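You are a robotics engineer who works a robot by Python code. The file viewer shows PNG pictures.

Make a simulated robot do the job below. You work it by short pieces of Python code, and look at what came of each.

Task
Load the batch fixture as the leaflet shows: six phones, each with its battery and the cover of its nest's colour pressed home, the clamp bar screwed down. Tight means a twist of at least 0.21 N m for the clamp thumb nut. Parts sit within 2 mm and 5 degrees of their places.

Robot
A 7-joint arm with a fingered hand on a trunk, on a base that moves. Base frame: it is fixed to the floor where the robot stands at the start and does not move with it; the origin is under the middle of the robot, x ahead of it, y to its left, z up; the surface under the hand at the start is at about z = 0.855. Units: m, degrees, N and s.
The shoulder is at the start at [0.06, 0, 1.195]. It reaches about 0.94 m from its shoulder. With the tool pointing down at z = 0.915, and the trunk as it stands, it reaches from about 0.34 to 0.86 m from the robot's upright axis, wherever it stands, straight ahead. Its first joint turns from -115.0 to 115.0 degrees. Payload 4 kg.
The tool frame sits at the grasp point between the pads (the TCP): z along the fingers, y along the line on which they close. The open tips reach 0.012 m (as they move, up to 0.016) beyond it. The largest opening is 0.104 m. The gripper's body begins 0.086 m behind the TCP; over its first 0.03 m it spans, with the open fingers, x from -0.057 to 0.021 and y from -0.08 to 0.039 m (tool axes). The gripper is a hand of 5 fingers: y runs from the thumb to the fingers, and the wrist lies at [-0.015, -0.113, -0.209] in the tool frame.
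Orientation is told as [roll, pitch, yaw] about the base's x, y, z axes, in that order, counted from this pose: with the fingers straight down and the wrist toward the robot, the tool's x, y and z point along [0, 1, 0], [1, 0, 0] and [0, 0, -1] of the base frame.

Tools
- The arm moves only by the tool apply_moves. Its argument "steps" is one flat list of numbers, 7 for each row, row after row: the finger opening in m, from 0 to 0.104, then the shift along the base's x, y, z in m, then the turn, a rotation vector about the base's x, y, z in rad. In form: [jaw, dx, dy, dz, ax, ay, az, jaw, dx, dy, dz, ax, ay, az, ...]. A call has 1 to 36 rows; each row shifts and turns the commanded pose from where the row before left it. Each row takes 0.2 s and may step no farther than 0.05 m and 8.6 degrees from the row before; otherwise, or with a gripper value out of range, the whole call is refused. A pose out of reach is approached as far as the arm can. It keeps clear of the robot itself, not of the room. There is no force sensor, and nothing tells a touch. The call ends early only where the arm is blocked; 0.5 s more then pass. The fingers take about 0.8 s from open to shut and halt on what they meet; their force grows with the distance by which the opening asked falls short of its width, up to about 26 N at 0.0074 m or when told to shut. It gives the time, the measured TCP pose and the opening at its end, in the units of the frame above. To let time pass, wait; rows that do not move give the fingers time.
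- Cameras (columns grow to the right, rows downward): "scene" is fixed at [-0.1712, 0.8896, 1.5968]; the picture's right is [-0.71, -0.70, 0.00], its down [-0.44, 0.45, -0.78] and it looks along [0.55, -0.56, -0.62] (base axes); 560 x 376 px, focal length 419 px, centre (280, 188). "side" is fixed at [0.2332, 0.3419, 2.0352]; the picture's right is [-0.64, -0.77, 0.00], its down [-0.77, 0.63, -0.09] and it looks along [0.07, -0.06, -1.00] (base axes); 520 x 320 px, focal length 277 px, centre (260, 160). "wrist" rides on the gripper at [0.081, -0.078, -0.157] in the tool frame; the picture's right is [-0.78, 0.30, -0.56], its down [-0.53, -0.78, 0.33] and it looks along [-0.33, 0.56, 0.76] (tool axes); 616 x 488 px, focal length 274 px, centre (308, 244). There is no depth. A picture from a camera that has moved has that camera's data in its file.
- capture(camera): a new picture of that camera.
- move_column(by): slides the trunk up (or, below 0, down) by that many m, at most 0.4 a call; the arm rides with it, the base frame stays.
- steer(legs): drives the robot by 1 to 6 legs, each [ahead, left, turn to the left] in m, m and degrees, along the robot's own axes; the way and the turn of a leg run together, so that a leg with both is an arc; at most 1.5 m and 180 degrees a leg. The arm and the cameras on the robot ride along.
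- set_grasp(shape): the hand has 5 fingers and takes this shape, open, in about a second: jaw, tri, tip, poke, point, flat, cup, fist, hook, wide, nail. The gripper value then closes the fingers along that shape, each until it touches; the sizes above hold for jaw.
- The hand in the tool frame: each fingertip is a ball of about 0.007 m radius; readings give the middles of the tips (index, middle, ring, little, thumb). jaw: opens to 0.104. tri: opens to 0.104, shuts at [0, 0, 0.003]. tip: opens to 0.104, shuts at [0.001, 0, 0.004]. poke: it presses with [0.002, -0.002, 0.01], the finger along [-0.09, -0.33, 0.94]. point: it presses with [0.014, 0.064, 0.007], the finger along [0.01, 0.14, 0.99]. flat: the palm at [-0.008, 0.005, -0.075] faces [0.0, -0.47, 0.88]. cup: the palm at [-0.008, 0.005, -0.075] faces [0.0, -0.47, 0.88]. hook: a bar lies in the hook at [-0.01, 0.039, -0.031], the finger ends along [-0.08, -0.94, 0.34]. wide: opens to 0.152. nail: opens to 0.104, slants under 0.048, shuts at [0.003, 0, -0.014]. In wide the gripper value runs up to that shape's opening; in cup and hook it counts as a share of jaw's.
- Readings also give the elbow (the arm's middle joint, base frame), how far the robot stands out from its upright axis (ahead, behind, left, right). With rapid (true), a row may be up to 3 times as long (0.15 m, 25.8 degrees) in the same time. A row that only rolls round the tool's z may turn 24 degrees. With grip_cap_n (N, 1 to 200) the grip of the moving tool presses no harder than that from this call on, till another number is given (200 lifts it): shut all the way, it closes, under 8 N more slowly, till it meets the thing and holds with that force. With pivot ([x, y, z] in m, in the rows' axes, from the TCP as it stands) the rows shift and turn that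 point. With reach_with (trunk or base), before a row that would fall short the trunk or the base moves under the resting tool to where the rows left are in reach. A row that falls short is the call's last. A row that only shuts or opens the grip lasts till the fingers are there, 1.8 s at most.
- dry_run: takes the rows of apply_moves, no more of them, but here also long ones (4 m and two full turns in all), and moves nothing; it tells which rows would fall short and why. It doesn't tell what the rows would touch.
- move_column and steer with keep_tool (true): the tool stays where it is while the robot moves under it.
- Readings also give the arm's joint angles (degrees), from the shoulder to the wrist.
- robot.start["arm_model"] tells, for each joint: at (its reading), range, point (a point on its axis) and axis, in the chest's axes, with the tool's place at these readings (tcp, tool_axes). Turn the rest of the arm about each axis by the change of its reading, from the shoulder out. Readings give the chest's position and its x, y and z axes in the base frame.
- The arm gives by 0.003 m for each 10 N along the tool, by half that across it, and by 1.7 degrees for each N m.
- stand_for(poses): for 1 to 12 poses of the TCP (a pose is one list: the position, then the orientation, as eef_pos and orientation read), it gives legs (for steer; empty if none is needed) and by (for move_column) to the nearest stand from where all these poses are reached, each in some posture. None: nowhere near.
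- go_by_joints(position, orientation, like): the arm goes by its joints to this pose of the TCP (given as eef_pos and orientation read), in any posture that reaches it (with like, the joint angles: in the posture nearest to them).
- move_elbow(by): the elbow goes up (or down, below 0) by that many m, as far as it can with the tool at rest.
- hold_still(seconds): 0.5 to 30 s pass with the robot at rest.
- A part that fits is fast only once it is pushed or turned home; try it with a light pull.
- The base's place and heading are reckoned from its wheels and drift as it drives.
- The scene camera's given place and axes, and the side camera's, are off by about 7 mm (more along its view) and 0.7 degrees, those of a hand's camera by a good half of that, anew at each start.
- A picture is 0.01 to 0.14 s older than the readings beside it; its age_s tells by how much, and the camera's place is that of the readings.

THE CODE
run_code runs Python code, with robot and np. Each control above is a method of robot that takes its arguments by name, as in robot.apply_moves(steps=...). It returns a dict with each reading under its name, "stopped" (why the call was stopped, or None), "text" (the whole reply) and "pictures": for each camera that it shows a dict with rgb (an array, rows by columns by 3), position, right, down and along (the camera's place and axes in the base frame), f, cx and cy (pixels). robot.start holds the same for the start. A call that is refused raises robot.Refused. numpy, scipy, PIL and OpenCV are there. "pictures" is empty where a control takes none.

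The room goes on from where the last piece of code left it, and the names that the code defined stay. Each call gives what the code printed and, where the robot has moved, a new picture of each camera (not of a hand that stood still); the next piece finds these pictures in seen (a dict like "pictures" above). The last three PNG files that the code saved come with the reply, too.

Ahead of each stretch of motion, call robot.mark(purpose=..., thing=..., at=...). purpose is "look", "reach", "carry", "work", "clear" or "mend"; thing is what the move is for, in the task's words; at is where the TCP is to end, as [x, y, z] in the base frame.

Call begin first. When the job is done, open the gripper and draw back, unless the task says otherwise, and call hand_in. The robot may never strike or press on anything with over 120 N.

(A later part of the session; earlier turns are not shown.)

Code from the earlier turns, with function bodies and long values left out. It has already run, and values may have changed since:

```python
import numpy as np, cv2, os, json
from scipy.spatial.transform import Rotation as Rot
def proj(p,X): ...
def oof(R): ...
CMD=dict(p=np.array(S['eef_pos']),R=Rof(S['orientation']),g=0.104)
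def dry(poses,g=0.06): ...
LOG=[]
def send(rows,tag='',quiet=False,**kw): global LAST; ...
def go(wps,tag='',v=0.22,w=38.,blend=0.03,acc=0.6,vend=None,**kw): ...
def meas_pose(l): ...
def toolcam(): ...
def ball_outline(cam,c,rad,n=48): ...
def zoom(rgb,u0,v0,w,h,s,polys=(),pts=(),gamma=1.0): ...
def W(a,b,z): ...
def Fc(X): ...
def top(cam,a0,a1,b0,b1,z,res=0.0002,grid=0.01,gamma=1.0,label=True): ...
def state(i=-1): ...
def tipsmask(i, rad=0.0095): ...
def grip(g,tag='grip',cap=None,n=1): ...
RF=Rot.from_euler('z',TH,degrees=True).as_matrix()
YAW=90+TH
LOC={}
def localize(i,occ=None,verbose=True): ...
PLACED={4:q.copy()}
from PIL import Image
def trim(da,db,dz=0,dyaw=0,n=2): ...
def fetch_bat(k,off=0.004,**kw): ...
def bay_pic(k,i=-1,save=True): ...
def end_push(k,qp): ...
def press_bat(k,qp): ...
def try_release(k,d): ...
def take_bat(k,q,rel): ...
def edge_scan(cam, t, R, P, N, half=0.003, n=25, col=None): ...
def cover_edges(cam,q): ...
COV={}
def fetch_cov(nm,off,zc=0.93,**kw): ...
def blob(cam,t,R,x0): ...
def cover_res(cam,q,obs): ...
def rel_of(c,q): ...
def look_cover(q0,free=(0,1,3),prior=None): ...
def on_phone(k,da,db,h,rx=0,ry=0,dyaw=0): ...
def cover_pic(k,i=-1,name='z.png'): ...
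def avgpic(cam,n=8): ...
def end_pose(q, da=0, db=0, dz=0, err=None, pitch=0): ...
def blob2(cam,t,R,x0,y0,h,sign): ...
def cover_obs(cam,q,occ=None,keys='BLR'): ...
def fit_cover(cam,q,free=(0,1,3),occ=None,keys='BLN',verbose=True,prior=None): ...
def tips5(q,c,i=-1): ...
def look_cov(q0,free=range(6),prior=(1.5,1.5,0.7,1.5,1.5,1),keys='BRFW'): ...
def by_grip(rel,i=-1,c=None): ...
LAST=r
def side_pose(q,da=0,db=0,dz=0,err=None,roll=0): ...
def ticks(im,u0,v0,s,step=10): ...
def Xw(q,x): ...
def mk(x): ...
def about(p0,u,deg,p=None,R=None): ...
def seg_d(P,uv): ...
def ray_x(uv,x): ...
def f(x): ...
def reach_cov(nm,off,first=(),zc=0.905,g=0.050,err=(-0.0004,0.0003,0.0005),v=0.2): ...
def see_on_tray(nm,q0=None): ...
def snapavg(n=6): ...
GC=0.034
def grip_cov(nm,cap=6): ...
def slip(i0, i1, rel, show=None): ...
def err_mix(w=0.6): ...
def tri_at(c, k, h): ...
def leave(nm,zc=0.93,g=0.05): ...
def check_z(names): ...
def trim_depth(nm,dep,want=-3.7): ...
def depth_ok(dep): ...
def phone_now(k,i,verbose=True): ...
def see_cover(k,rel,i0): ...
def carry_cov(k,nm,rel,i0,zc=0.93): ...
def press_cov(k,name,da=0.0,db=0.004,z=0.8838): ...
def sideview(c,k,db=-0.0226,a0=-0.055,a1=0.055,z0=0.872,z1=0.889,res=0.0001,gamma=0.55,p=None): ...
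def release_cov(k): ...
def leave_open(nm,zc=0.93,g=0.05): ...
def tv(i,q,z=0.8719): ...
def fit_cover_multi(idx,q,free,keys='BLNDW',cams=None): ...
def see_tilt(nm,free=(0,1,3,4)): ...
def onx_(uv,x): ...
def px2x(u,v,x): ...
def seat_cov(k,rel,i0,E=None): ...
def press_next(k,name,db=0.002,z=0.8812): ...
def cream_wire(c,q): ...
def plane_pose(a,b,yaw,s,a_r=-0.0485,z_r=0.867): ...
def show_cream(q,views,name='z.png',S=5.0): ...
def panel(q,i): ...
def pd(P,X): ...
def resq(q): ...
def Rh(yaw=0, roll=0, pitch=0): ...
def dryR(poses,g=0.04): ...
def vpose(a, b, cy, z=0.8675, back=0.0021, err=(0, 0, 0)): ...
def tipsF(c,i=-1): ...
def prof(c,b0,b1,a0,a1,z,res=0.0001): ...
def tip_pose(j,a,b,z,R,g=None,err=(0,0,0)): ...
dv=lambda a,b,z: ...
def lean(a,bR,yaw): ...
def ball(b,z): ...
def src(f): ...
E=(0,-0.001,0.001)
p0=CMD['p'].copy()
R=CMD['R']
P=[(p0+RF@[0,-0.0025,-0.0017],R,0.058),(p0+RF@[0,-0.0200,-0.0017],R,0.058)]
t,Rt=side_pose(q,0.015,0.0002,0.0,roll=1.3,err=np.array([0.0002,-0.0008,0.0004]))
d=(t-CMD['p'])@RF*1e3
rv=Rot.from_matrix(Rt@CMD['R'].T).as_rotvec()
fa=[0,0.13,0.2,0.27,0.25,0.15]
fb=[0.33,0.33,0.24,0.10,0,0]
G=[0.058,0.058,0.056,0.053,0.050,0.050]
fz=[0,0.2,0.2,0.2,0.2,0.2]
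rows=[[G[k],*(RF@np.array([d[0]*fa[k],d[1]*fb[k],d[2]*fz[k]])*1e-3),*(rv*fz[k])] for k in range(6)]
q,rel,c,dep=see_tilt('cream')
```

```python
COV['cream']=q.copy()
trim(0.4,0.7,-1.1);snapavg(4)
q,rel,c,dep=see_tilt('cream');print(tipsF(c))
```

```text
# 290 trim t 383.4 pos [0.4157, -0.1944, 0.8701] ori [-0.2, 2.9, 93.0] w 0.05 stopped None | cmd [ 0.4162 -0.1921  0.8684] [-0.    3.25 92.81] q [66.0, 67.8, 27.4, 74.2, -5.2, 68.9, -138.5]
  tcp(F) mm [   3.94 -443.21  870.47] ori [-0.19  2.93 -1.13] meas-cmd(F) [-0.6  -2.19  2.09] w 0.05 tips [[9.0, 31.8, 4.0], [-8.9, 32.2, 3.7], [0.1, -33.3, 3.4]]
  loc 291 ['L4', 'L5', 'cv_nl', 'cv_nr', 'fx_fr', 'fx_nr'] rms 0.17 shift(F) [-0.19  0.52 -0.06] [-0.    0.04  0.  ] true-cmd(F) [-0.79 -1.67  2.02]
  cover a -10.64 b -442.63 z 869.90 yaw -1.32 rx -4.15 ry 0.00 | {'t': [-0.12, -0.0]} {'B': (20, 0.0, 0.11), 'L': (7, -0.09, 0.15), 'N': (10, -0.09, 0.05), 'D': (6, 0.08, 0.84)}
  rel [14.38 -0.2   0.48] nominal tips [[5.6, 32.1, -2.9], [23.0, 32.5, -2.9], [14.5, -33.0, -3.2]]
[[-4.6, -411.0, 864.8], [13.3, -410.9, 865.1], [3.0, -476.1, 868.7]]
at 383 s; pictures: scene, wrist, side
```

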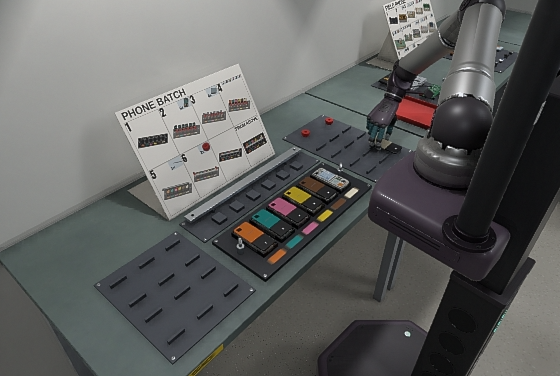

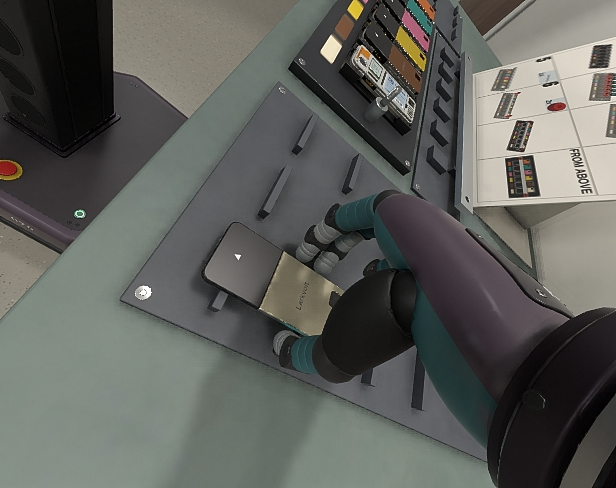

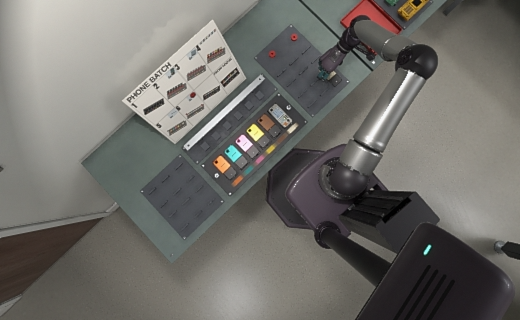

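```python
trim(0.3,0.2,-0.7);snapavg(4)
q,rel,c,dep=see_tilt('cream');print(tipsF(c))
if depth_ok(dep) and dep[:,2].max()<-3.15:
    COV['cream']=q.copy()
    grip(GC,'grip cover',cap=6);snapavg(4)
    q,rel,c,dep=see_tilt('cream');print(tipsF(c))
    Image.fromarray(zoom(LOG[-1]['pic']['rgb'],190,200,170,180,6,gamma=0.55)).save('z.png')
```

```text
# 292 trim t 383.9 pos [0.4159, -0.1949, 0.8701] ori [-0.2, 2.9, 93.0] w 0.0502 stopped None | cmd [ 0.4165 -0.1919  0.8677] [-0.    3.25 92.81] q [66.0, 67.9, 27.4, 74.0, -5.2, 69.0, -138.6]
  tcp(F) mm [   4.11 -443.68  870.44] ori [-0.19  2.91 -1.13] meas-cmd(F) [-0.72 -2.86  2.76] w 0.0502 tips [[9.0, 31.8, 4.0], [-8.9, 32.2, 3.7], [0.1, -33.3, 3.4]]
  loc 293 ['L4', 'L5', 'cv_nl', 'cv_nr', 'fx_fr', 'fx_nr'] rms 0.20 shift(F) [-0.16  0.45  0.11] [-0.01  0.04  0.02] true-cmd(F) [-0.88 -2.41  2.87]
  cover a -10.53 b -442.55 z 869.90 yaw -1.26 rx -4.39 ry 0.00 | {'t': [-0.13, -0.0]} {'B': (20, 0.02, 0.12), 'L': (6, -0.07, 0.11), 'N': (11, -0.04, 0.18), 'D': (6, -0.65, 0.92)}
  rel [14.5   0.43  0.59] nominal tips [[5.7, 31.5, -2.7], [23.1, 31.9, -2.6], [14.6, -33.6, -3.2]]
[[-4.4, -411.5, 864.9], [13.5, -411.4, 865.2], [3.2, -476.7, 868.9]]
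at 384 s; pictures: scene, wrist, side
```

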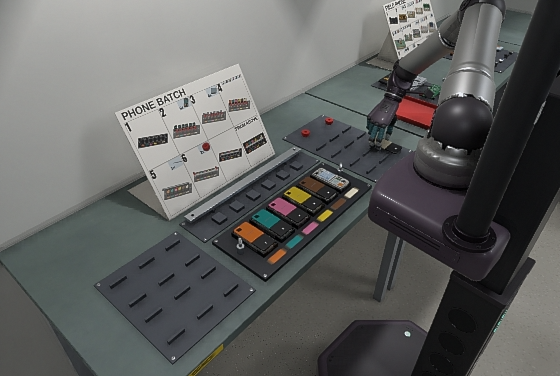

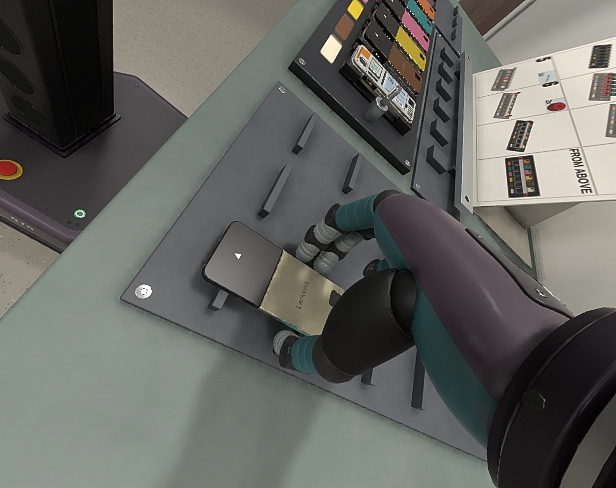

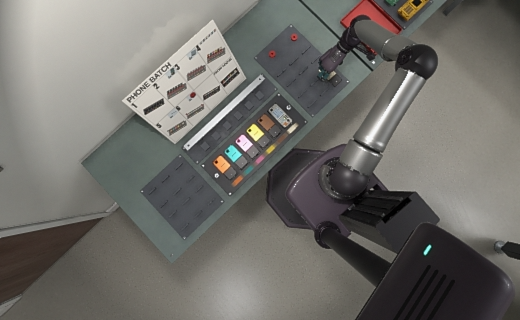

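```python
for i in range(150,len(LOG)):
    l=LOG[i];t,R=meas_pose(l);f=Fc(t)*1e3
    if f[1]<-425 and f[2]<875 and abs(oof(R)[1])<8:
        tz=[(Fc(t+R@l['tips'][j])*1e3).round(1).tolist() for j in(0,1,4)]
        print(i,l['tag'],f.round(1),(oof(R)-[0,0,YAW]).round(1),'err',(((t-l['cmd_p'])@RF)*1e3).round(1),'w',l['w'],tz,'loc' ,[x[2] for x in tipsF(LOC[i],i)] if i in LOC else '')
Image.fromarray(np.hstack([zoom(LOG[i]['pic']['rgb'],265,195,110,100,8,gamma=0.6) for i in(287,293)])).save('z.png')
```

```text
204 at pink cover [ 119.4 -446.1  871.8] [-0.1 -1.1 -4.9] err [ 0.1 -0.4  0.6] w 0.0473 [[113.6, -412.6, 868.4], [131.0, -414.8, 868.8], [116.3, -478.9, 868.2]] loc [867.9, 868.3, 867.7]
205 snap [ 119.4 -446.1  871.8] [-0.1 -1.1 -4.9] err [ 0.1 -0.4  0.6] w 0.0473 [[113.6, -412.6, 868.4], [131.0, -414.8, 868.8], [116.3, -478.9, 868.2]] loc [867.9, 868.3, 867.7]
206 grip cover [ 119.4 -446.   871.8] [-0.1 -1.2 -4.9] err [ 0.1 -0.3  0.6] w 0.0405 [[113.9, -417.6, 868.6], [129.8, -418.4, 868.3], [116.6, -472.8, 868.0]] loc 
207 snap [ 119.4 -446.   871.8] [-0.1 -1.2 -4.9] err [ 0.1 -0.3  0.6] w 0.0405 [[113.9, -417.6, 868.6], [129.8, -418.4, 868.3], [116.6, -472.8, 868.0]] loc [868.1, 867.7, 867.4]
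214 at teal cover [  -2.  -444.5  872.1] [-0.2 -1.5 -0.5] err [ 0.4 -1.   0.7] w 0.0501 [[-10.6, -412.5, 868.9], [7.6, -412.4, 868.5], [-2.6, -476.8, 868.8]] loc [868.7, 868.2, 868.6]
215 snap [  -2.  -444.5  872.1] [-0.2 -1.5 -0.5] err [ 0.4 -1.   0.7] w 0.0501 [[-10.6, -412.5, 868.9], [7.6, -412.4, 868.5], [-2.6, -476.8, 868.8]] loc [868.6, 868.2, 868.5]
216 match teal tilt [  -3.5 -443.5  870.1] [-0.1  2.8 -0.6] err [-0.5 -1.2  0.4] w 0.0501 [[-12.1, -411.9, 864.5], [6.1, -411.8, 864.0], [-4.1, -476.0, 869.2]] loc 
217 snap [  -3.5 -443.5  870.1] [-0.1  2.8 -0.6] err [-0.5 -1.2  0.4] w 0.0501 [[-12.1, -411.9, 864.5], [6.1, -411.8, 864.0], [-4.1, -476.0, 869.2]] loc [864.9, 864.5, 869.6]
218 trim [  -2.2 -442.6  869.5] [ 0.   3.7 -0.6] err [ 0.8 -1.1  0.4] w 0.0501 [[-10.8, -411.1, 863.5], [7.4, -411.0, 862.9], [-2.9, -475.1, 869.0]] loc 
219 snap [  -2.2 -442.6  869.5] [ 0.   3.7 -0.6] err [ 0.8 -1.1  0.4] w 0.0501 [[-10.8, -411.1, 863.5], [7.4, -411.0, 862.9], [-2.9, -475.1, 869.0]] loc [863.9, 863.4, 869.4]
220 grip cover [  -2.5 -442.4  869.5] [ 0.   3.6 -0.6] err [ 0.5 -0.9  0.5] w 0.0408 [[-9.7, -415.7, 863.6], [7.5, -415.8, 863.8], [-3.0, -472.4, 868.1]] loc 
221 snap [  -2.5 -442.4  869.5] [ 0.   3.6 -0.6] err [ 0.5 -0.9  0.5] w 0.0408 [[-9.7, -415.7, 863.6], [7.5, -415.8, 863.8], [-3.0, -472.4, 868.1]] loc [864.1, 864.2, 868.5]
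284 round cream cover [  -8.3 -428.2  872.6] [-0.2  3.3 -0.1] err [ 2.  -0.7  0.8] w 0.0565 [[-17.5, -393.0, 866.4], [0.2, -392.7, 866.5], [-7.0, -465.4, 872.0]] loc 
285 snap [  -8.3 -428.2  872.6] [-0.2  3.3 -0.1] err [ 2.  -0.7  0.8] w 0.0565 [[-17.5, -393.0, 866.4], [0.2, -392.7, 866.5], [-7.0, -465.4, 872.0]] loc [866.2, 866.3, 871.9]
286 push cream [  -9.7 -448.   870.8] [-0.2  3.1 -0.1] err [ 0.6 -0.6  0.7] w 0.0565 [[-18.9, -412.9, 864.7], [-1.2, -412.5, 864.8], [-8.4, -485.2, 870.2]] loc 
287 snap [  -9.7 -448.   870.8] [-0.2  3.1 -0.1] err [ 0.6 -0.6  0.7] w 0.0565 [[-18.9, -412.9, 864.7], [-1.2, -412.5, 864.8], [-8.4, -485.2, 870.2]] loc [864.2, 864.4, 869.8]
288 along cream [   4.  -443.2  870.7] [-0.   3.2 -1. ] err [-0.2 -1.5  1.2] w 0.0501 [[-4.5, -411.5, 864.9], [12.5, -411.4, 865.4], [3.3, -476.6, 869.2]] loc 
289 snap [   4.  -443.2  870.7] [-0.   3.2 -1. ] err [-0.2 -1.5  1.2] w 0.0501 [[-4.5, -411.5, 864.9], [12.5, -411.4, 865.4], [3.3, -476.6, 869.2]] loc [865.3, 865.8, 869.5]
290 trim [   3.9 -443.2  870.5] [-0.2  2.9 -1.1] err [-0.6 -2.2  2.1] w 0.05 [[-4.4, -411.5, 864.8], [13.5, -411.4, 865.2], [3.2, -476.6, 868.8]] loc 
291 snap [   3.9 -443.2  870.5] [-0.2  2.9 -1.1] err [-0.6 -2.2  2.1] w 0.05 [[-4.4, -411.5, 864.8], [13.5, -411.4, 865.2], [3.2, -476.6, 868.8]] loc [864.8, 865.1, 868.7]
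292 trim [   4.1 -443.7  870.4] [-0.2  2.9 -1.1] err [-0.7 -2.9  2.8] w 0.0502 [[-4.3, -412.0, 864.8], [13.6, -411.9, 865.1], [3.4, -477.1, 868.7]] loc 
293 snap [   4.1 -443.7  870.4] [-0.2  2.9 -1.1] err [-0.7 -2.9  2.8] w 0.0502 [[-4.3, -412.0, 864.8], [13.6, -411.9, 865.1], [3.4, -477.1, 868.7]] loc [864.9, 865.2, 868.9]
at 384 s; pictures: z.png
```

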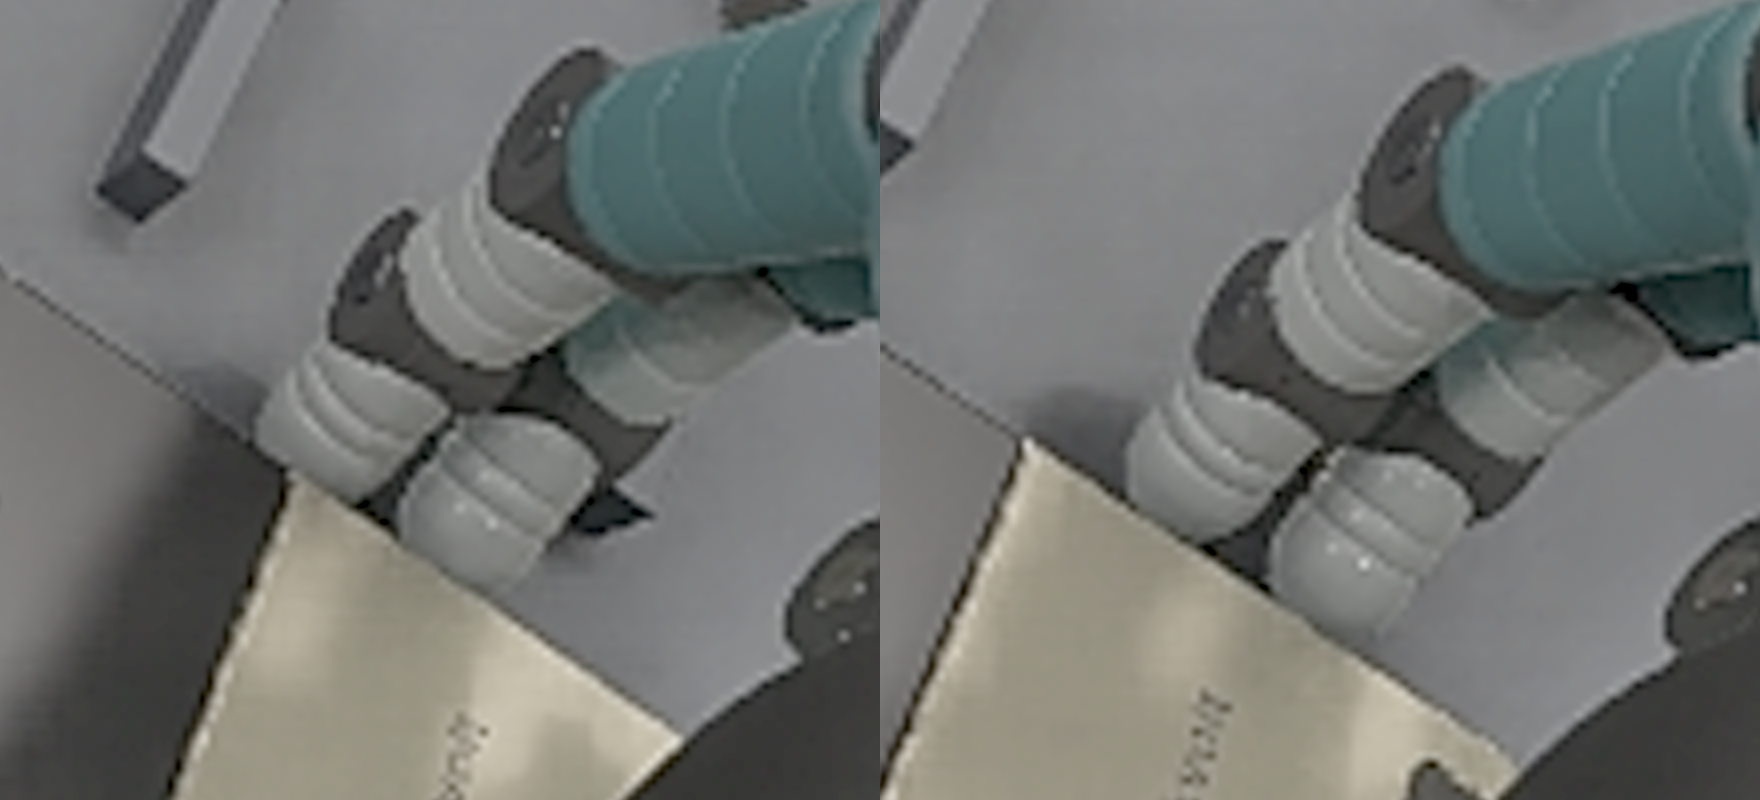

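```python
am=robot.start['arm_model'];print({k:(v if k!='joints' else '...') for k,v in am.items()} if isinstance(am,dict) else am)
for i in (214,216,218,284,286,288,290,292): print(i,np.round(LOG[i]['q'],2))
print(LAST['text'])
print(dry if 'dry' in globals() else None)
print(dryR([(CMD['p']+[0,0,-0.001],CMD['R'])],g=0.05))
s=avgpic('scene',6);u=proj(s,W(0.0,-0.43,0.87))
Image.fromarray(zoom(s['rgb'],u[0]-40,u[1]-55,80,75,12,gamma=0.7)).save('z.png')
```

```text
{'at': [25.46, 3.32, -8.41, 114.11, 35.65, 35.91, -58.07], 'range': [[-112.0, 112.0], [-18.0, 155.0], [-147.0, 147.0], [2.0, 152.0], [-164.0, 164.0], [-115.0, 115.0], [-172.0, 172.0]], 'point': [[0.0592, -0.0002, -0.0998], [0.0591, -0.0003, 0.0002], [0.0645, -0.0029, 0.105], [0.0772, -0.0091, 0.3496], [0.1595, -0.0648, 0.2981], [0.3346, -0.1833, 0.1887], [0.3767, -0.1833, 0.1328]], 'axis': [[0.0007, 0.0002, -1.0], [0.4299, 0.9029, 0.0005], [0.0515, -0.0251, 0.9984], [0.5572, 0.8304, -0.0079], [0.7355, -0.4978, -0.4596], [0.6775, 0.5288, 0.5112], [0.6024, -0.0001, -0.7982]], 'slides': [False, False, False, False, False, False, False], 'tcp': [0.4482, -0.1683, -0.0204], 'tool_axes': [[0.0001, 1.0, 0.0], [1.0, -0.0001, 0.0007], [0.0007, 0.0, -1.0]]}
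214 [  43.5   67.3  -13.2   70.5   33.3   80.1 -162.9]
216 [  41.7   64.9  -13.9   74.7   33.    74.5 -163.1]
218 [  41.3   64.5  -14.    75.6   33.    73.4 -163. ]
284 [  67.1   65.6   27.5   79.2   -5.5   66.3 -139.2]
286 [  67.4   67.3   27.1   75.1   -5.9   69.  -140.3]
288 [  66.    67.6   27.3   74.3   -5.2   68.8 -138.5]
290 [  66.    67.8   27.4   74.2   -5.2   68.9 -138.5]
292 [  66.    67.9   27.4   74.    -5.2   69.  -138.6]
t: 383.9
eef_pos: [0.4159, -0.1949, 0.8701]
orientation: [-0.2, 2.9, 93.0]
gripper_width: 0.0502
shape: tri
fingertips: [[0.009, 0.0318, 0.004], [-0.0089, 0.0322, 0.0037], [-0.0257, -0.0064, -0.0549], [-0.0357, -0.008, -0.0621], [0.0001, -0.0333, 0.0034]]
joint angles: [66.0, 67.9, 27.4, 74.0, -5.2, 69.0, -138.6]
elbow: [0.2127, -0.1722, 1.3241]
joints allow a turn about the tool's z of: [360.0, -80.0]
trunk travel left (down, up): [-0.775, 0.215]
robot x, y, heading: [0.019, 0.1199, -0.1]
stands out: [0.472, 0.276, 0.276, 0.486]
chest position: [0.0206, 0.1215, 1.1942]
chest axes: [[1.0, 0.0, -0.0008], [0.0, 1.0, 0.0011], [0.0008, -0.0011, 1.0]]
<function dry at 0x7f16d6c25b20>
every row is in reach
fingertips at the last pose, as now bent (base frame): [[0.406, -0.162, 0.862], [0.424, -0.162, 0.862], [0.442, -0.196, 0.923], [0.453, -0.196, 0.93], [0.418, -0.226, 0.866]]
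at 384 s; pictures: scene, wrist, side, z.png
```

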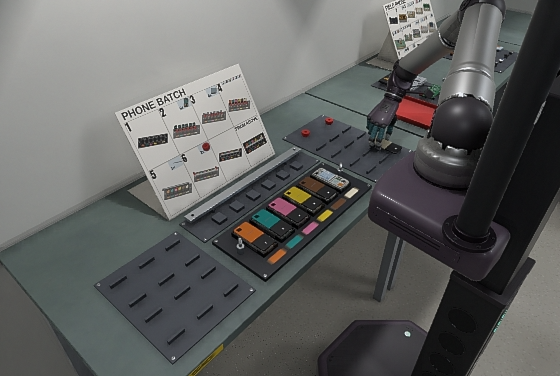

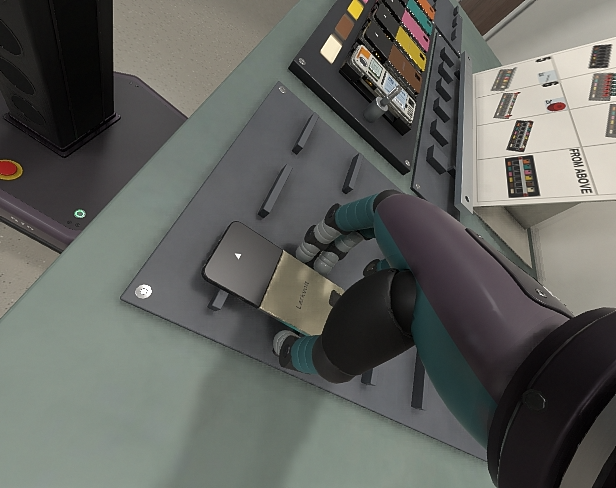

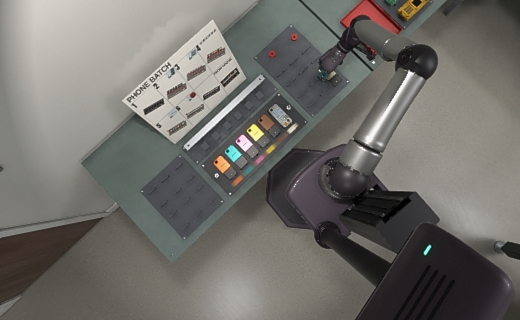

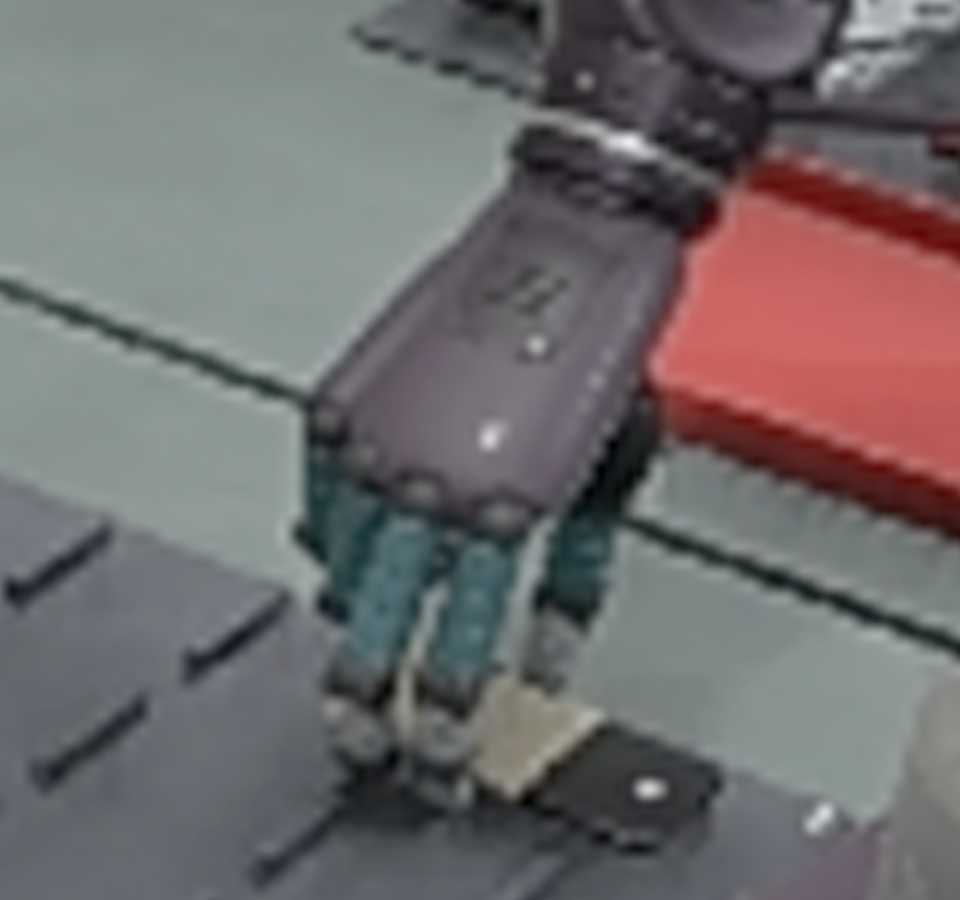

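```python
for i,l in enumerate(LOG):
    if l['tag']=='snap':continue
    t,R=meas_pose(l);e=((t-l['cmd_p'])@RF)*1e3
    if (np.linalg.norm(e)>2.2 and 'press' not in l['tag']) : print(i,l['tag'],(Fc(t)*1e3).round(0),'err',e.round(1),np.degrees(Rot.from_matrix(RF.T@R@l['cmd_R'].T@RF).as_rotvec()).round(2))
# overlay of the rails and tip balls in the present view
c=LOC[293]
def box(a0,a1,b0,b1,z0,z1):
    C=lambda a,b,z:W(a*1e-3,b*1e-3,z*1e-3)
    out=[[C(a0,b0,z),C(a1,b0,z),C(a1,b1,z),C(a0,b1,z),C(a0,b0,z)] for z in(z0,z1)]+[[C(a,b,z0),C(a,b,z1)] for a in(a0,a1) for b in(b0,b1)]
    return [proj(c,np.array(x)) for x in out]
pol=box(12.5,18.5,-399.7,-350,857,867)+box(12.5,18.5,-475,-425.2,857,867)+[ball_outline(toolcam(),LOG[293]['tips'][j],0.007) for j in(0,1,4)]
Image.fromarray(zoom(c['rgb'],250,200,130,190,7,polys=pol,gamma=0.6)).save('z.png')
```

```text
25 over nest5 [  26. -155.  890.] err [-0.6  3.6  0. ] [ 0.22 -0.06  0.48]
29 seat nest5 [  23. -161.  887.] err [-1.1  1.2  4.1] [ 0.66 -0.12  0.1 ]
64 lower battery [ 30. 161. 890.] err [-1.3  0.9  2.3] [0.34 0.09 0.05]
67 drag battery [ 22. 160. 896.] err [ 0.8 -0.4  4.8] [-0.12 -0.27  0.05]
72 drag battery [ 19. 160. 893.] err [ 1.6 -0.8  2.2] [-0.02 -0.1   0.2 ]
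73 drag battery [ 16. 160. 893.] err [ 1.  -0.5  2.1] [-0.05 -0.07  0.15]
74 behind battery [ 63. 154. 896.] err [ 0.7 -1.2  1.8] [-0.13 -0.03  0.19]
110 push battery end [ 57. -35. 894.] err [0.4 0.4 2.5] [-0.03  0.22 -0.31]
147 over cream cover [  29. -160.  896.] err [0.8 1.4 1.7] [ 0.31  0.05 -0.22]
152 grip cover [ -18. -355.  871.] err [-0.3  0.2  3.2] [ 0.14 -0.07 -0.08]
172 over brown cover [ 15. -97. 891.] err [-2.2 -0.   0.2] [ 0.37 -0.12 -0.13]
186 at yellow cover [  -9. -301.  874.] err [-1.2 -0.7  2.7] [ 0.22 -0.07 -0.17]
196 over yellow cover [ 19. -32. 893.] err [-0.3  0.4  2.3] [ 0.25  0.04 -0.21]
236 at orange cover [ 134. -374.  873.] err [ 0.2 -1.4  2.1] [ 0.26 -0.17 -0.01]
238 wait [ 135. -373.  873.] err [ 0.2 -1.1  2.1] [ 0.26 -0.16 -0.01]
246 over orange cover [ 33. 159. 892.] err [1.5 1.2 1.9] [ 0.26 -0.26  0.11]
248 seat cover [ 31. 160. 884.] err [2.1 0.1 0.9] [ 0.13  0.13 -0.07]
261 push cream cover [-110. -359.  867.] err [ 2.2 -0.2  1. ] [-0.03 -0.06 -0.05]
284 round cream cover [  -8. -428.  873.] err [ 2.  -0.7  0.8] [ 0.25 -0.22 -0.12]
290 trim [   4. -443.  870.] err [-0.6 -2.2  2.1] [ 0.32 -0.2   0.13]
292 trim [   4. -444.  870.] err [-0.7 -2.9  2.8] [ 0.33 -0.2   0.14]
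at 384 s; pictures: z.png
```

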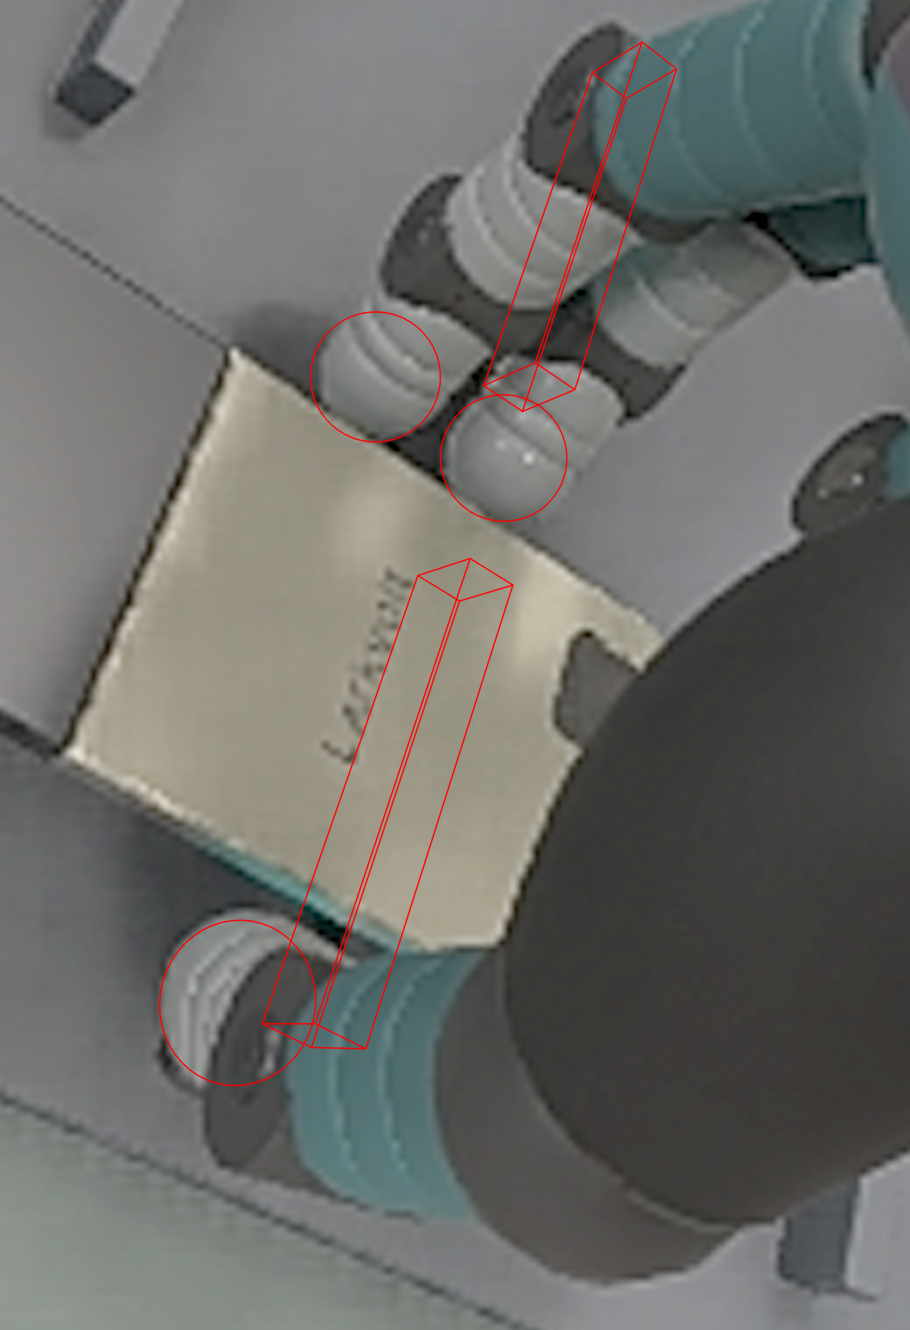

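```python
def fk(qd):
    T=np.eye(4)
    for k in range(7):
        ax=np.array(am['axis'][k]);ax/=np.linalg.norm(ax);p=np.array(am['point'][k]);Rk=Rot.from_rotvec(ax*np.radians(qd[k]-am['at'][k])).as_matrix()
        M=np.eye(4);M[:3,:3]=Rk;M[:3,3]=p-Rk@p;T=T@M
    return T[:3,:3]@am['tcp']+T[:3,3],T[:3,:3]@np.array(am['tool_axes']).T
for i in (284,286,288,290,292):
    p,R_=fk(LOG[i]['q']);print(i,((LOG[i]['pos']-p)*1e3).round(1))
q7=np.array(LOG[292]['q']);p,R_=fk(q7)
for k in range(7):
    d=np.zeros(7);d[k]=0.1;p2,R2=fk(q7+d);print('j',k+1,((p2-p)@RF*1e3).round(2),np.degrees(Rot.from_matrix(RF.T@R2@R_.T@RF).as_rotvec()).round(3))
for i in list(range(186,192))+list(range(196,202))+list(range(236,244)):
    l=LOG[i]
    if l['tag']=='snap':continue
    t,R=meas_pose(l);print(i,l['tag'],'cmd',(Fc(l['cmd_p'])*1e3).round(1),'meas',(Fc(t)*1e3).round(1),np.round(l['q'],1))
```

```text
284 [  21.3  122.7 1194.4]
286 [  20.7  122.7 1194. ]
288 [  21.8  121.8 1192.9]
290 [  21.3  121.3 1193.2]
292 [  21.2  121.5 1193.4]
j 1 [-0.59 -0.54 -0.  ] [ 0.   0.  -0.1]
j 2 [-0.19  0.53 -0.74] [0.094 0.034 0.   ]
j 3 [0.71 0.38 0.29] [ 0.032 -0.087  0.038]
j 4 [-0.34  0.77 -0.21] [0.078 0.047 0.043]
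j 5 [0.27 0.24 0.1 ] [ 0.061 -0.039 -0.069]
j 6 [-0.27  0.28  0.15] [0.076 0.054 0.037]
j 7 [-0.06  0.02  0.01] [ 0.001  0.056 -0.083]
186 at yellow cover cmd [  -8.2 -299.9  871.2] meas [  -9.3 -300.6  873.9] [  31.8   56.2  -12.4   98.4   41.6   63.9 -165.9]
188 trim cmd [  -8.2 -298.8  869.4] meas [  -9.1 -298.4  870.4] [  34.5   55.9   -8.7   98.5   38.9   62.2 -163.9]
190 trim cmd [  -8.2 -298.8  869.9] meas [  -8.2 -299.2  870. ] [  34.5   56.    -8.7   98.4   38.9   62.1 -163.9]
196 over yellow cover cmd [ 19.7 -32.3 890.4] meas [ 19.4 -31.9 892.7] [  13.    48.3    8.3  117.    57.8   41.6 -153.8]
198 seat cover cmd [ 17.1 -31.  884.2] meas [ 16.4 -32.1 884.6] [  11.7   47.7    8.3  119.    61.1   37.3 -156.4]
200 release cmd [ 17.1 -31.  884.2] meas [ 16.5 -32.2 884.5] [  11.7   47.7    8.3  119.    61.2   37.3 -156.5]
236 at orange cover cmd [ 134.3 -372.3  871.4] meas [ 134.5 -373.8  873.5] [  31.8   71.5   -9.2   58.9   37.3   80.8 -147.4]
238 wait cmd [ 134.3 -372.3  871.4] meas [ 134.5 -373.5  873.5] [  31.8   71.5   -9.2   59.    37.3   80.8 -147.4]
240 trim cmd [ 134.3 -372.3  870.7] meas [ 135.  -373.   871.9] [  31.7   71.7   -9.1   58.8   37.4   80.8 -147.3]
242 trim cmd [ 134.  -372.9  869.9] meas [ 134.6 -372.9  870.7] [  31.8   71.7   -9.1   58.8   37.3   80.8 -147.4]
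at 384 s; pictures: none, as the robot has not moved
```

```python
trim(0.0,0.0,-0.5);snapavg(4)
q,rel,c,dep=see_tilt('cream');print(tipsF(c))
```

```text
# 294 trim t 384.6 pos [0.4156, -0.1931, 0.8705] ori [-0.1, 2.7, 93.0] w 0.0503 stopped None | cmd [ 0.4165 -0.1919  0.8672] [-0.    3.25 92.81] q [66.1, 68.0, 27.4, 73.9, -5.1, 69.0, -138.6]
  tcp(F) mm [   3.9  -442.16  870.35] ori [-0.22  2.73 -1.09] meas-cmd(F) [-0.93 -1.34  3.16] w 0.0503 tips [[9.0, 31.8, 4.0], [-8.9, 32.2, 3.7], [0.1, -33.3, 3.4]]
  loc 295 ['L4', 'L5', 'cv_nl', 'cv_nr', 'fx_fr', 'fx_nr'] rms 0.22 shift(F) [ 0.19 -0.69 -0.54] [-0.01  0.03 -0.04] true-cmd(F) [-0.74 -2.03  2.62]
  cover a -10.61 b -442.60 z 869.90 yaw -1.29 rx -4.24 ry 0.00 | {'t': [-0.09, -0.01]} {'B': (20, -0.0, 0.11), 'L': (6, -0.04, 0.13), 'N': (10, -0.07, 0.04), 'D': (9, 0.08, 0.82)}
  rel [14.71 -0.04 -0.14] nominal tips [[5.9, 32.0, -3.4], [23.3, 32.4, -3.3], [14.8, -33.1, -4.0]]
[[-4.3, -411.1, 864.3], [13.6, -411.0, 864.6], [3.4, -476.3, 868.0]]
at 385 s; pictures: scene, wrist, side
```

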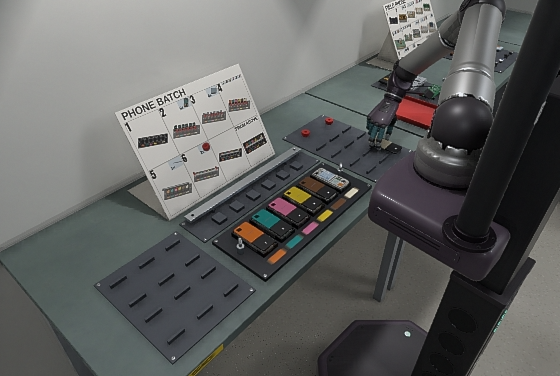

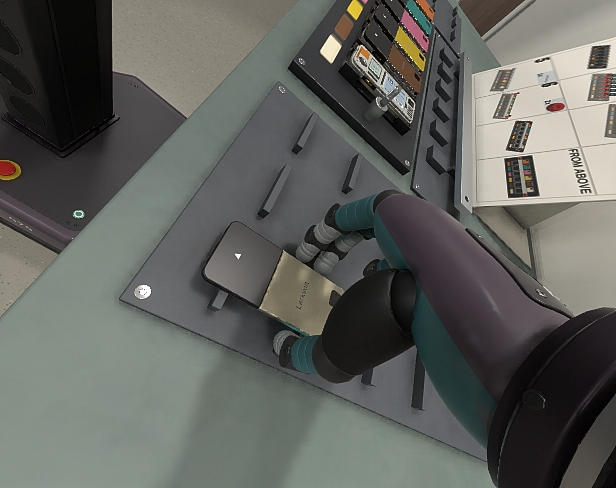

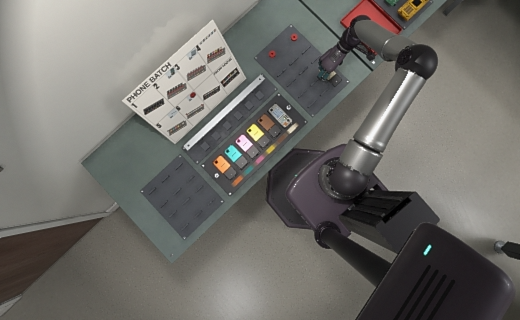

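```python
trim(-0.3,-0.4,1.3);snapavg(6)
q,rel,c,dep=see_tilt('cream');print(tipsF(c))
```

```text
# 296 trim t 385.4 pos [0.4172, -0.1956, 0.8706] ori [-0.1, 3.1, 93.1] w 0.0501 stopped None | cmd [ 0.4162 -0.1923  0.8685] [-0.    3.25 92.81] q [66.0, 67.9, 27.4, 73.9, -5.1, 69.0, -138.6]
  tcp(F) mm [   5.21 -443.98  870.29] ori [-0.19  3.03 -1.04] meas-cmd(F) [ 0.68 -2.76  1.81] w 0.0501 tips [[9.0, 31.8, 4.0], [-9.4, 32.0, 3.6], [0.1, -33.3, 3.4]]
  loc 297 ['L4', 'L5', 'cv_nl', 'cv_nr', 'fx_fr', 'fx_nr'] rms 0.18 shift(F) [-0.8   0.17  0.48] [ 0.04  0.04 -0.09] true-cmd(F) [-0.12 -2.59  2.29]
  cover a -10.42 b -442.34 z 869.90 yaw -1.14 rx -4.12 ry 0.00 | {'t': [-0.15, -0.03]} {'B': (20, -0.04, 0.15), 'L': (6, -0.09, 0.15), 'N': (10, 0.02, 0.04), 'D': (7, 0.11, 0.59)}
  rel [14.87  1.22  0.77] nominal tips [[6.2, 30.6, -2.7], [23.6, 30.8, -2.7], [14.9, -34.5, -2.9]]
[[-4.0, -412.1, 865.1], [14.4, -412.2, 865.5], [3.7, -477.2, 869.1]]
at 385 s; pictures: scene, wrist, side
```

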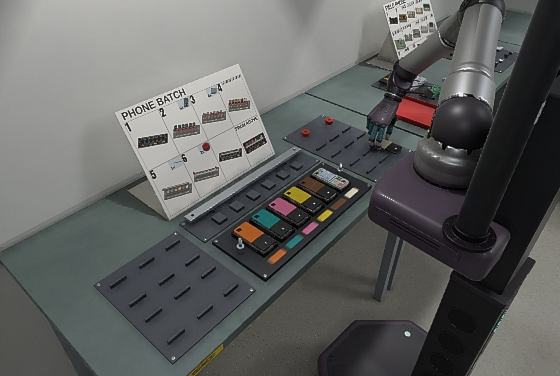

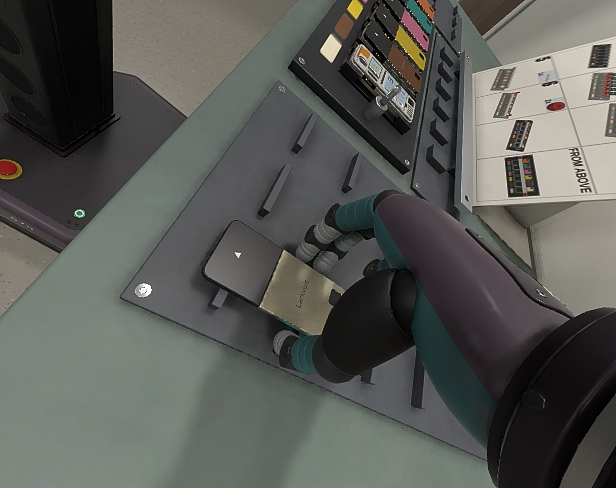

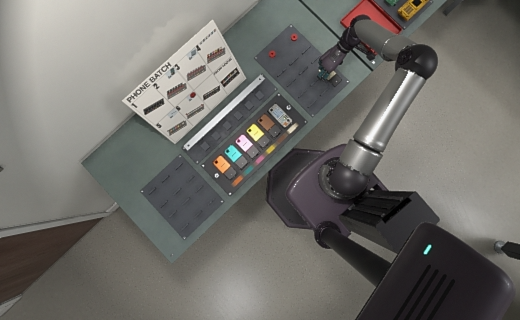

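```python
COV['cream']=np.array([-0.01055,-0.44255,0.8699,-1.28,-4.3,0])
send([[0.046,*(RF@[0,0.0003,0]),0,0,0]]*2,'close a little');state();snapavg(6)
q,rel,c,dep=see_tilt('cream');print(tipsF(c))
```

```text
# 298 close a little t 386.5 pos [0.4163, -0.1924, 0.8702] ori [-0.2, 3.2, 93.0] w 0.0461 stopped None | cmd [ 0.4162 -0.1918  0.8685] [-0.    3.25 92.81] q [65.9, 67.7, 27.4, 74.4, -5.2, 68.6, -138.4]
  tcp(F) mm [   4.4  -440.81  870.46] ori [-0.17  3.18 -1.08] meas-cmd(F) [-0.13 -0.19  1.98] w 0.0461 tips [[8.9, 30.3, 3.9], [-9.1, 29.1, 5.5], [-0.3, -31.7, 2.9]]
  loc 299 ['L4', 'L5', 'cv_nl', 'cv_nr', 'fx_fr', 'fx_nr'] rms 0.19 shift(F) [ 0.01 -1.08  0.03] [ 0.01  0.02 -0.05] true-cmd(F) [-0.12 -1.27  2.01]
  cover a -10.62 b -442.13 z 869.90 yaw -1.58 rx -4.50 ry 0.00 | {'t': [-0.2, -0.01]} {'B': (20, -0.07, 0.13), 'L': (5, -0.11, 0.15), 'N': (11, 0.01, 0.17), 'D': (7, 0.24, 0.89)}
  rel [15.03 -0.5   0.59] nominal tips [[6.1, 30.9, -2.8], [23.5, 29.9, -2.8], [15.3, -31.0, -3.1]]
[[-3.9, -411.7, 864.9], [14.1, -413.3, 863.4], [4.1, -473.7, 869.4]]
at 386 s; pictures: scene, wrist, side
```

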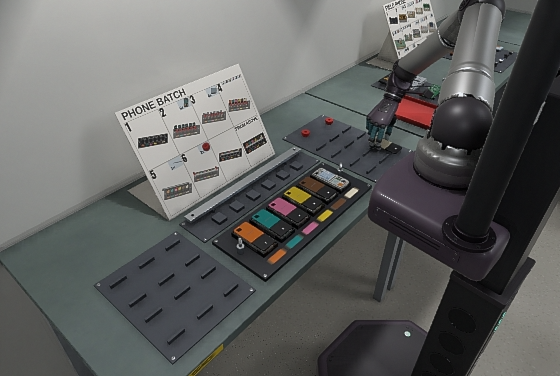

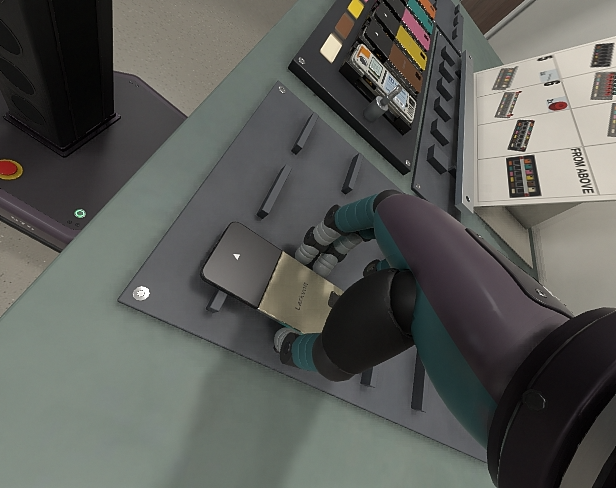

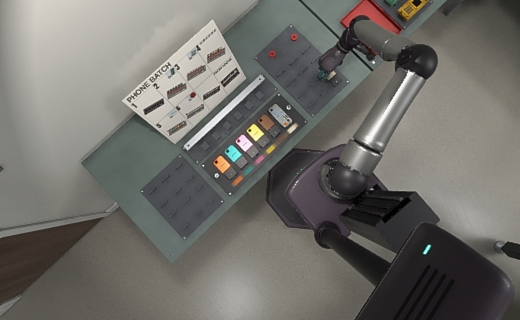

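```python
COV['cream']=q.copy()
trim(0.0,-0.3,-0.7);snapavg(6)
q,rel,c,dep=see_tilt('cream');print(tipsF(c))
Image.fromarray(np.hstack([zoom(LOG[i]['pic']['rgb'],255,215,100,165,7,gamma=0.6) for i in(219,299,-1)])).save('z.png')
```

```text
# 300 trim t 387.0 pos [0.4163, -0.1929, 0.8702] ori [-0.1, 3.0, 93.0] w 0.0455 stopped None | cmd [ 0.4162 -0.192   0.8678] [-0.    3.25 92.81] q [65.9, 67.8, 27.4, 74.3, -5.2, 68.7, -138.4]
  tcp(F) mm [   4.98 -442.    869.97] ori [-0.1   3.02 -1.09] meas-cmd(F) [ 0.45 -1.08  2.18] w 0.0455 tips [[8.9, 30.3, 3.9], [-9.0, 30.6, 3.7], [0.9, -30.6, 2.9]]
  loc 301 ['L4', 'L5', 'cv_nl', 'cv_nr', 'fx_fr', 'fx_nr'] rms 0.21 shift(F) [-0.66 -0.23 -0.12] [-0.    0.02 -0.05] true-cmd(F) [-0.21 -1.31  2.06]
  cover a -10.78 b -442.25 z 869.90 yaw -1.56 rx -4.65 ry 0.00 | {'t': [-0.18, -0.01]} {'B': (20, -0.01, 0.12), 'L': (7, -0.07, 0.1), 'N': (11, -0.09, 0.4), 'D': (8, 0.15, 0.86)}
  rel [15.11 -0.32 -0.06] nominal tips [[6.2, 30.8, -3.3], [23.6, 31.2, -3.2], [15.3, -30.1, -3.9]]
[[-4.0, -412.0, 864.3], [13.9, -412.1, 864.6], [2.8, -472.9, 868.6]]
at 387 s; pictures: scene, wrist, side
```

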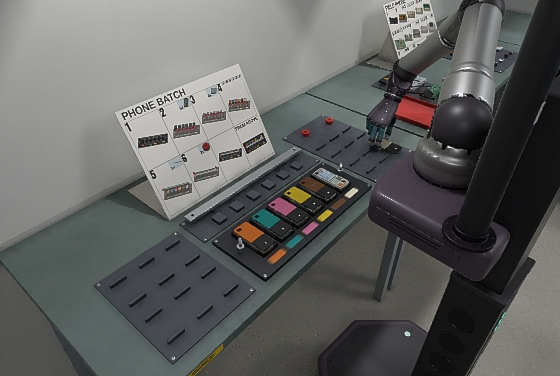

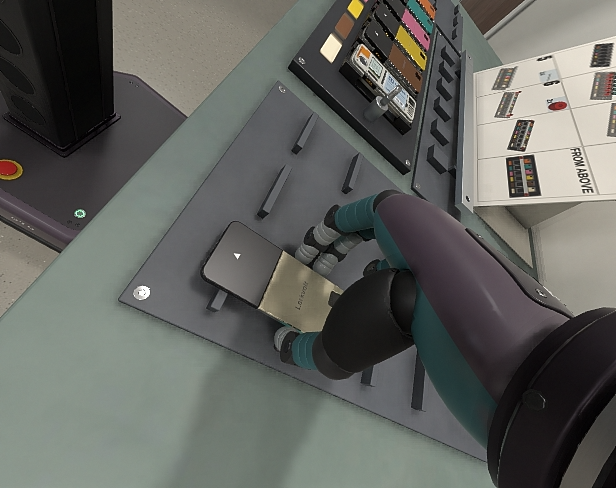

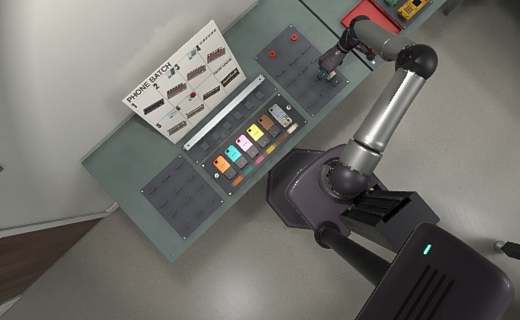

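```python
COV['cream']=q.copy()
grip(GC,'grip cover',cap=6);i0=snapavg(6)
q,rel,c,dep=see_tilt('cream');print(tipsF(c))
Image.fromarray(np.hstack([zoom(LOG[i]['pic']['rgb'],195,215,160,165,5,gamma=0.6) for i in(221,-1)])).save('z.png')
for i in (270,272,274,289,301):
    if i not in LOC: localize(i,verbose=False)
    try: phone_now(5,i)
    except Exception as e: print(i,e)
print(PLACED[5])
```

```text
# 302 grip cover t 388.3 pos [0.4164, -0.1925, 0.8695] ori [-0.1, 3.0, 93.0] w 0.0412 stopped None | cmd [ 0.4162 -0.192   0.8678] [-0.    3.25 92.81] q [65.9, 67.9, 27.4, 74.2, -5.2, 68.6, -138.4]
  tcp(F) mm [   4.96 -441.05  869.52] ori [-0.12  3.04 -1.1 ] meas-cmd(F) [ 0.43 -0.13  1.74] w 0.0412 tips [[9.1, 26.8, 3.6], [-9.2, 27.4, 3.4], [0.4, -28.6, 2.7]]
  loc 303 ['L4', 'L5', 'cv_nl', 'cv_nr', 'fx_fr', 'fx_nr'] rms 0.16 shift(F) [-0.11 -0.88 -0.42] [-0.01  0.01 -0.01] true-cmd(F) [ 0.32 -1.01  1.32]
  cover a -10.43 b -442.00 z 869.90 yaw -1.47 rx -4.93 ry 0.00 | {'t': [-0.26, 0.0]} {'B': (20, -0.02, 0.14), 'L': (4, -0.03, 0.09), 'N': (11, -0.02, 0.39), 'D': (10, -0.9, 0.84)}
  rel [15.27 -0.41 -0.81] nominal tips [[6.4, 27.4, -4.0], [23.8, 28.1, -3.9], [15.5, -28.0, -4.7]]
[[-3.7, -415.2, 864.1], [14.6, -414.9, 864.3], [3.9, -470.6, 867.9]]
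  phone 5 in 270 a 10.46 b -158.74 z 882.20 yaw 0.20 rx 0.00 ry 0.00 0.94
  phone 5 in 272 a 10.26 b -159.13 z 882.20 yaw 0.05 rx 0.00 ry 0.00 0.93
  phone 5 in 274 a 10.54 b -158.85 z 882.20 yaw 0.17 rx 0.00 ry 0.00 0.94
  phone 5 in 289 a 10.55 b -158.58 z 882.20 yaw 0.05 rx 0.00 ry 0.00 0.82
  phone 5 in 301 a 10.61 b -158.24 z 882.20 yaw 0.23 rx 0.00 ry 0.00 0.83
[ 0.0103 -0.1589  0.8822  0.      0.      0.    ]
at 388 s; pictures: scene, wrist, side, z.png
```

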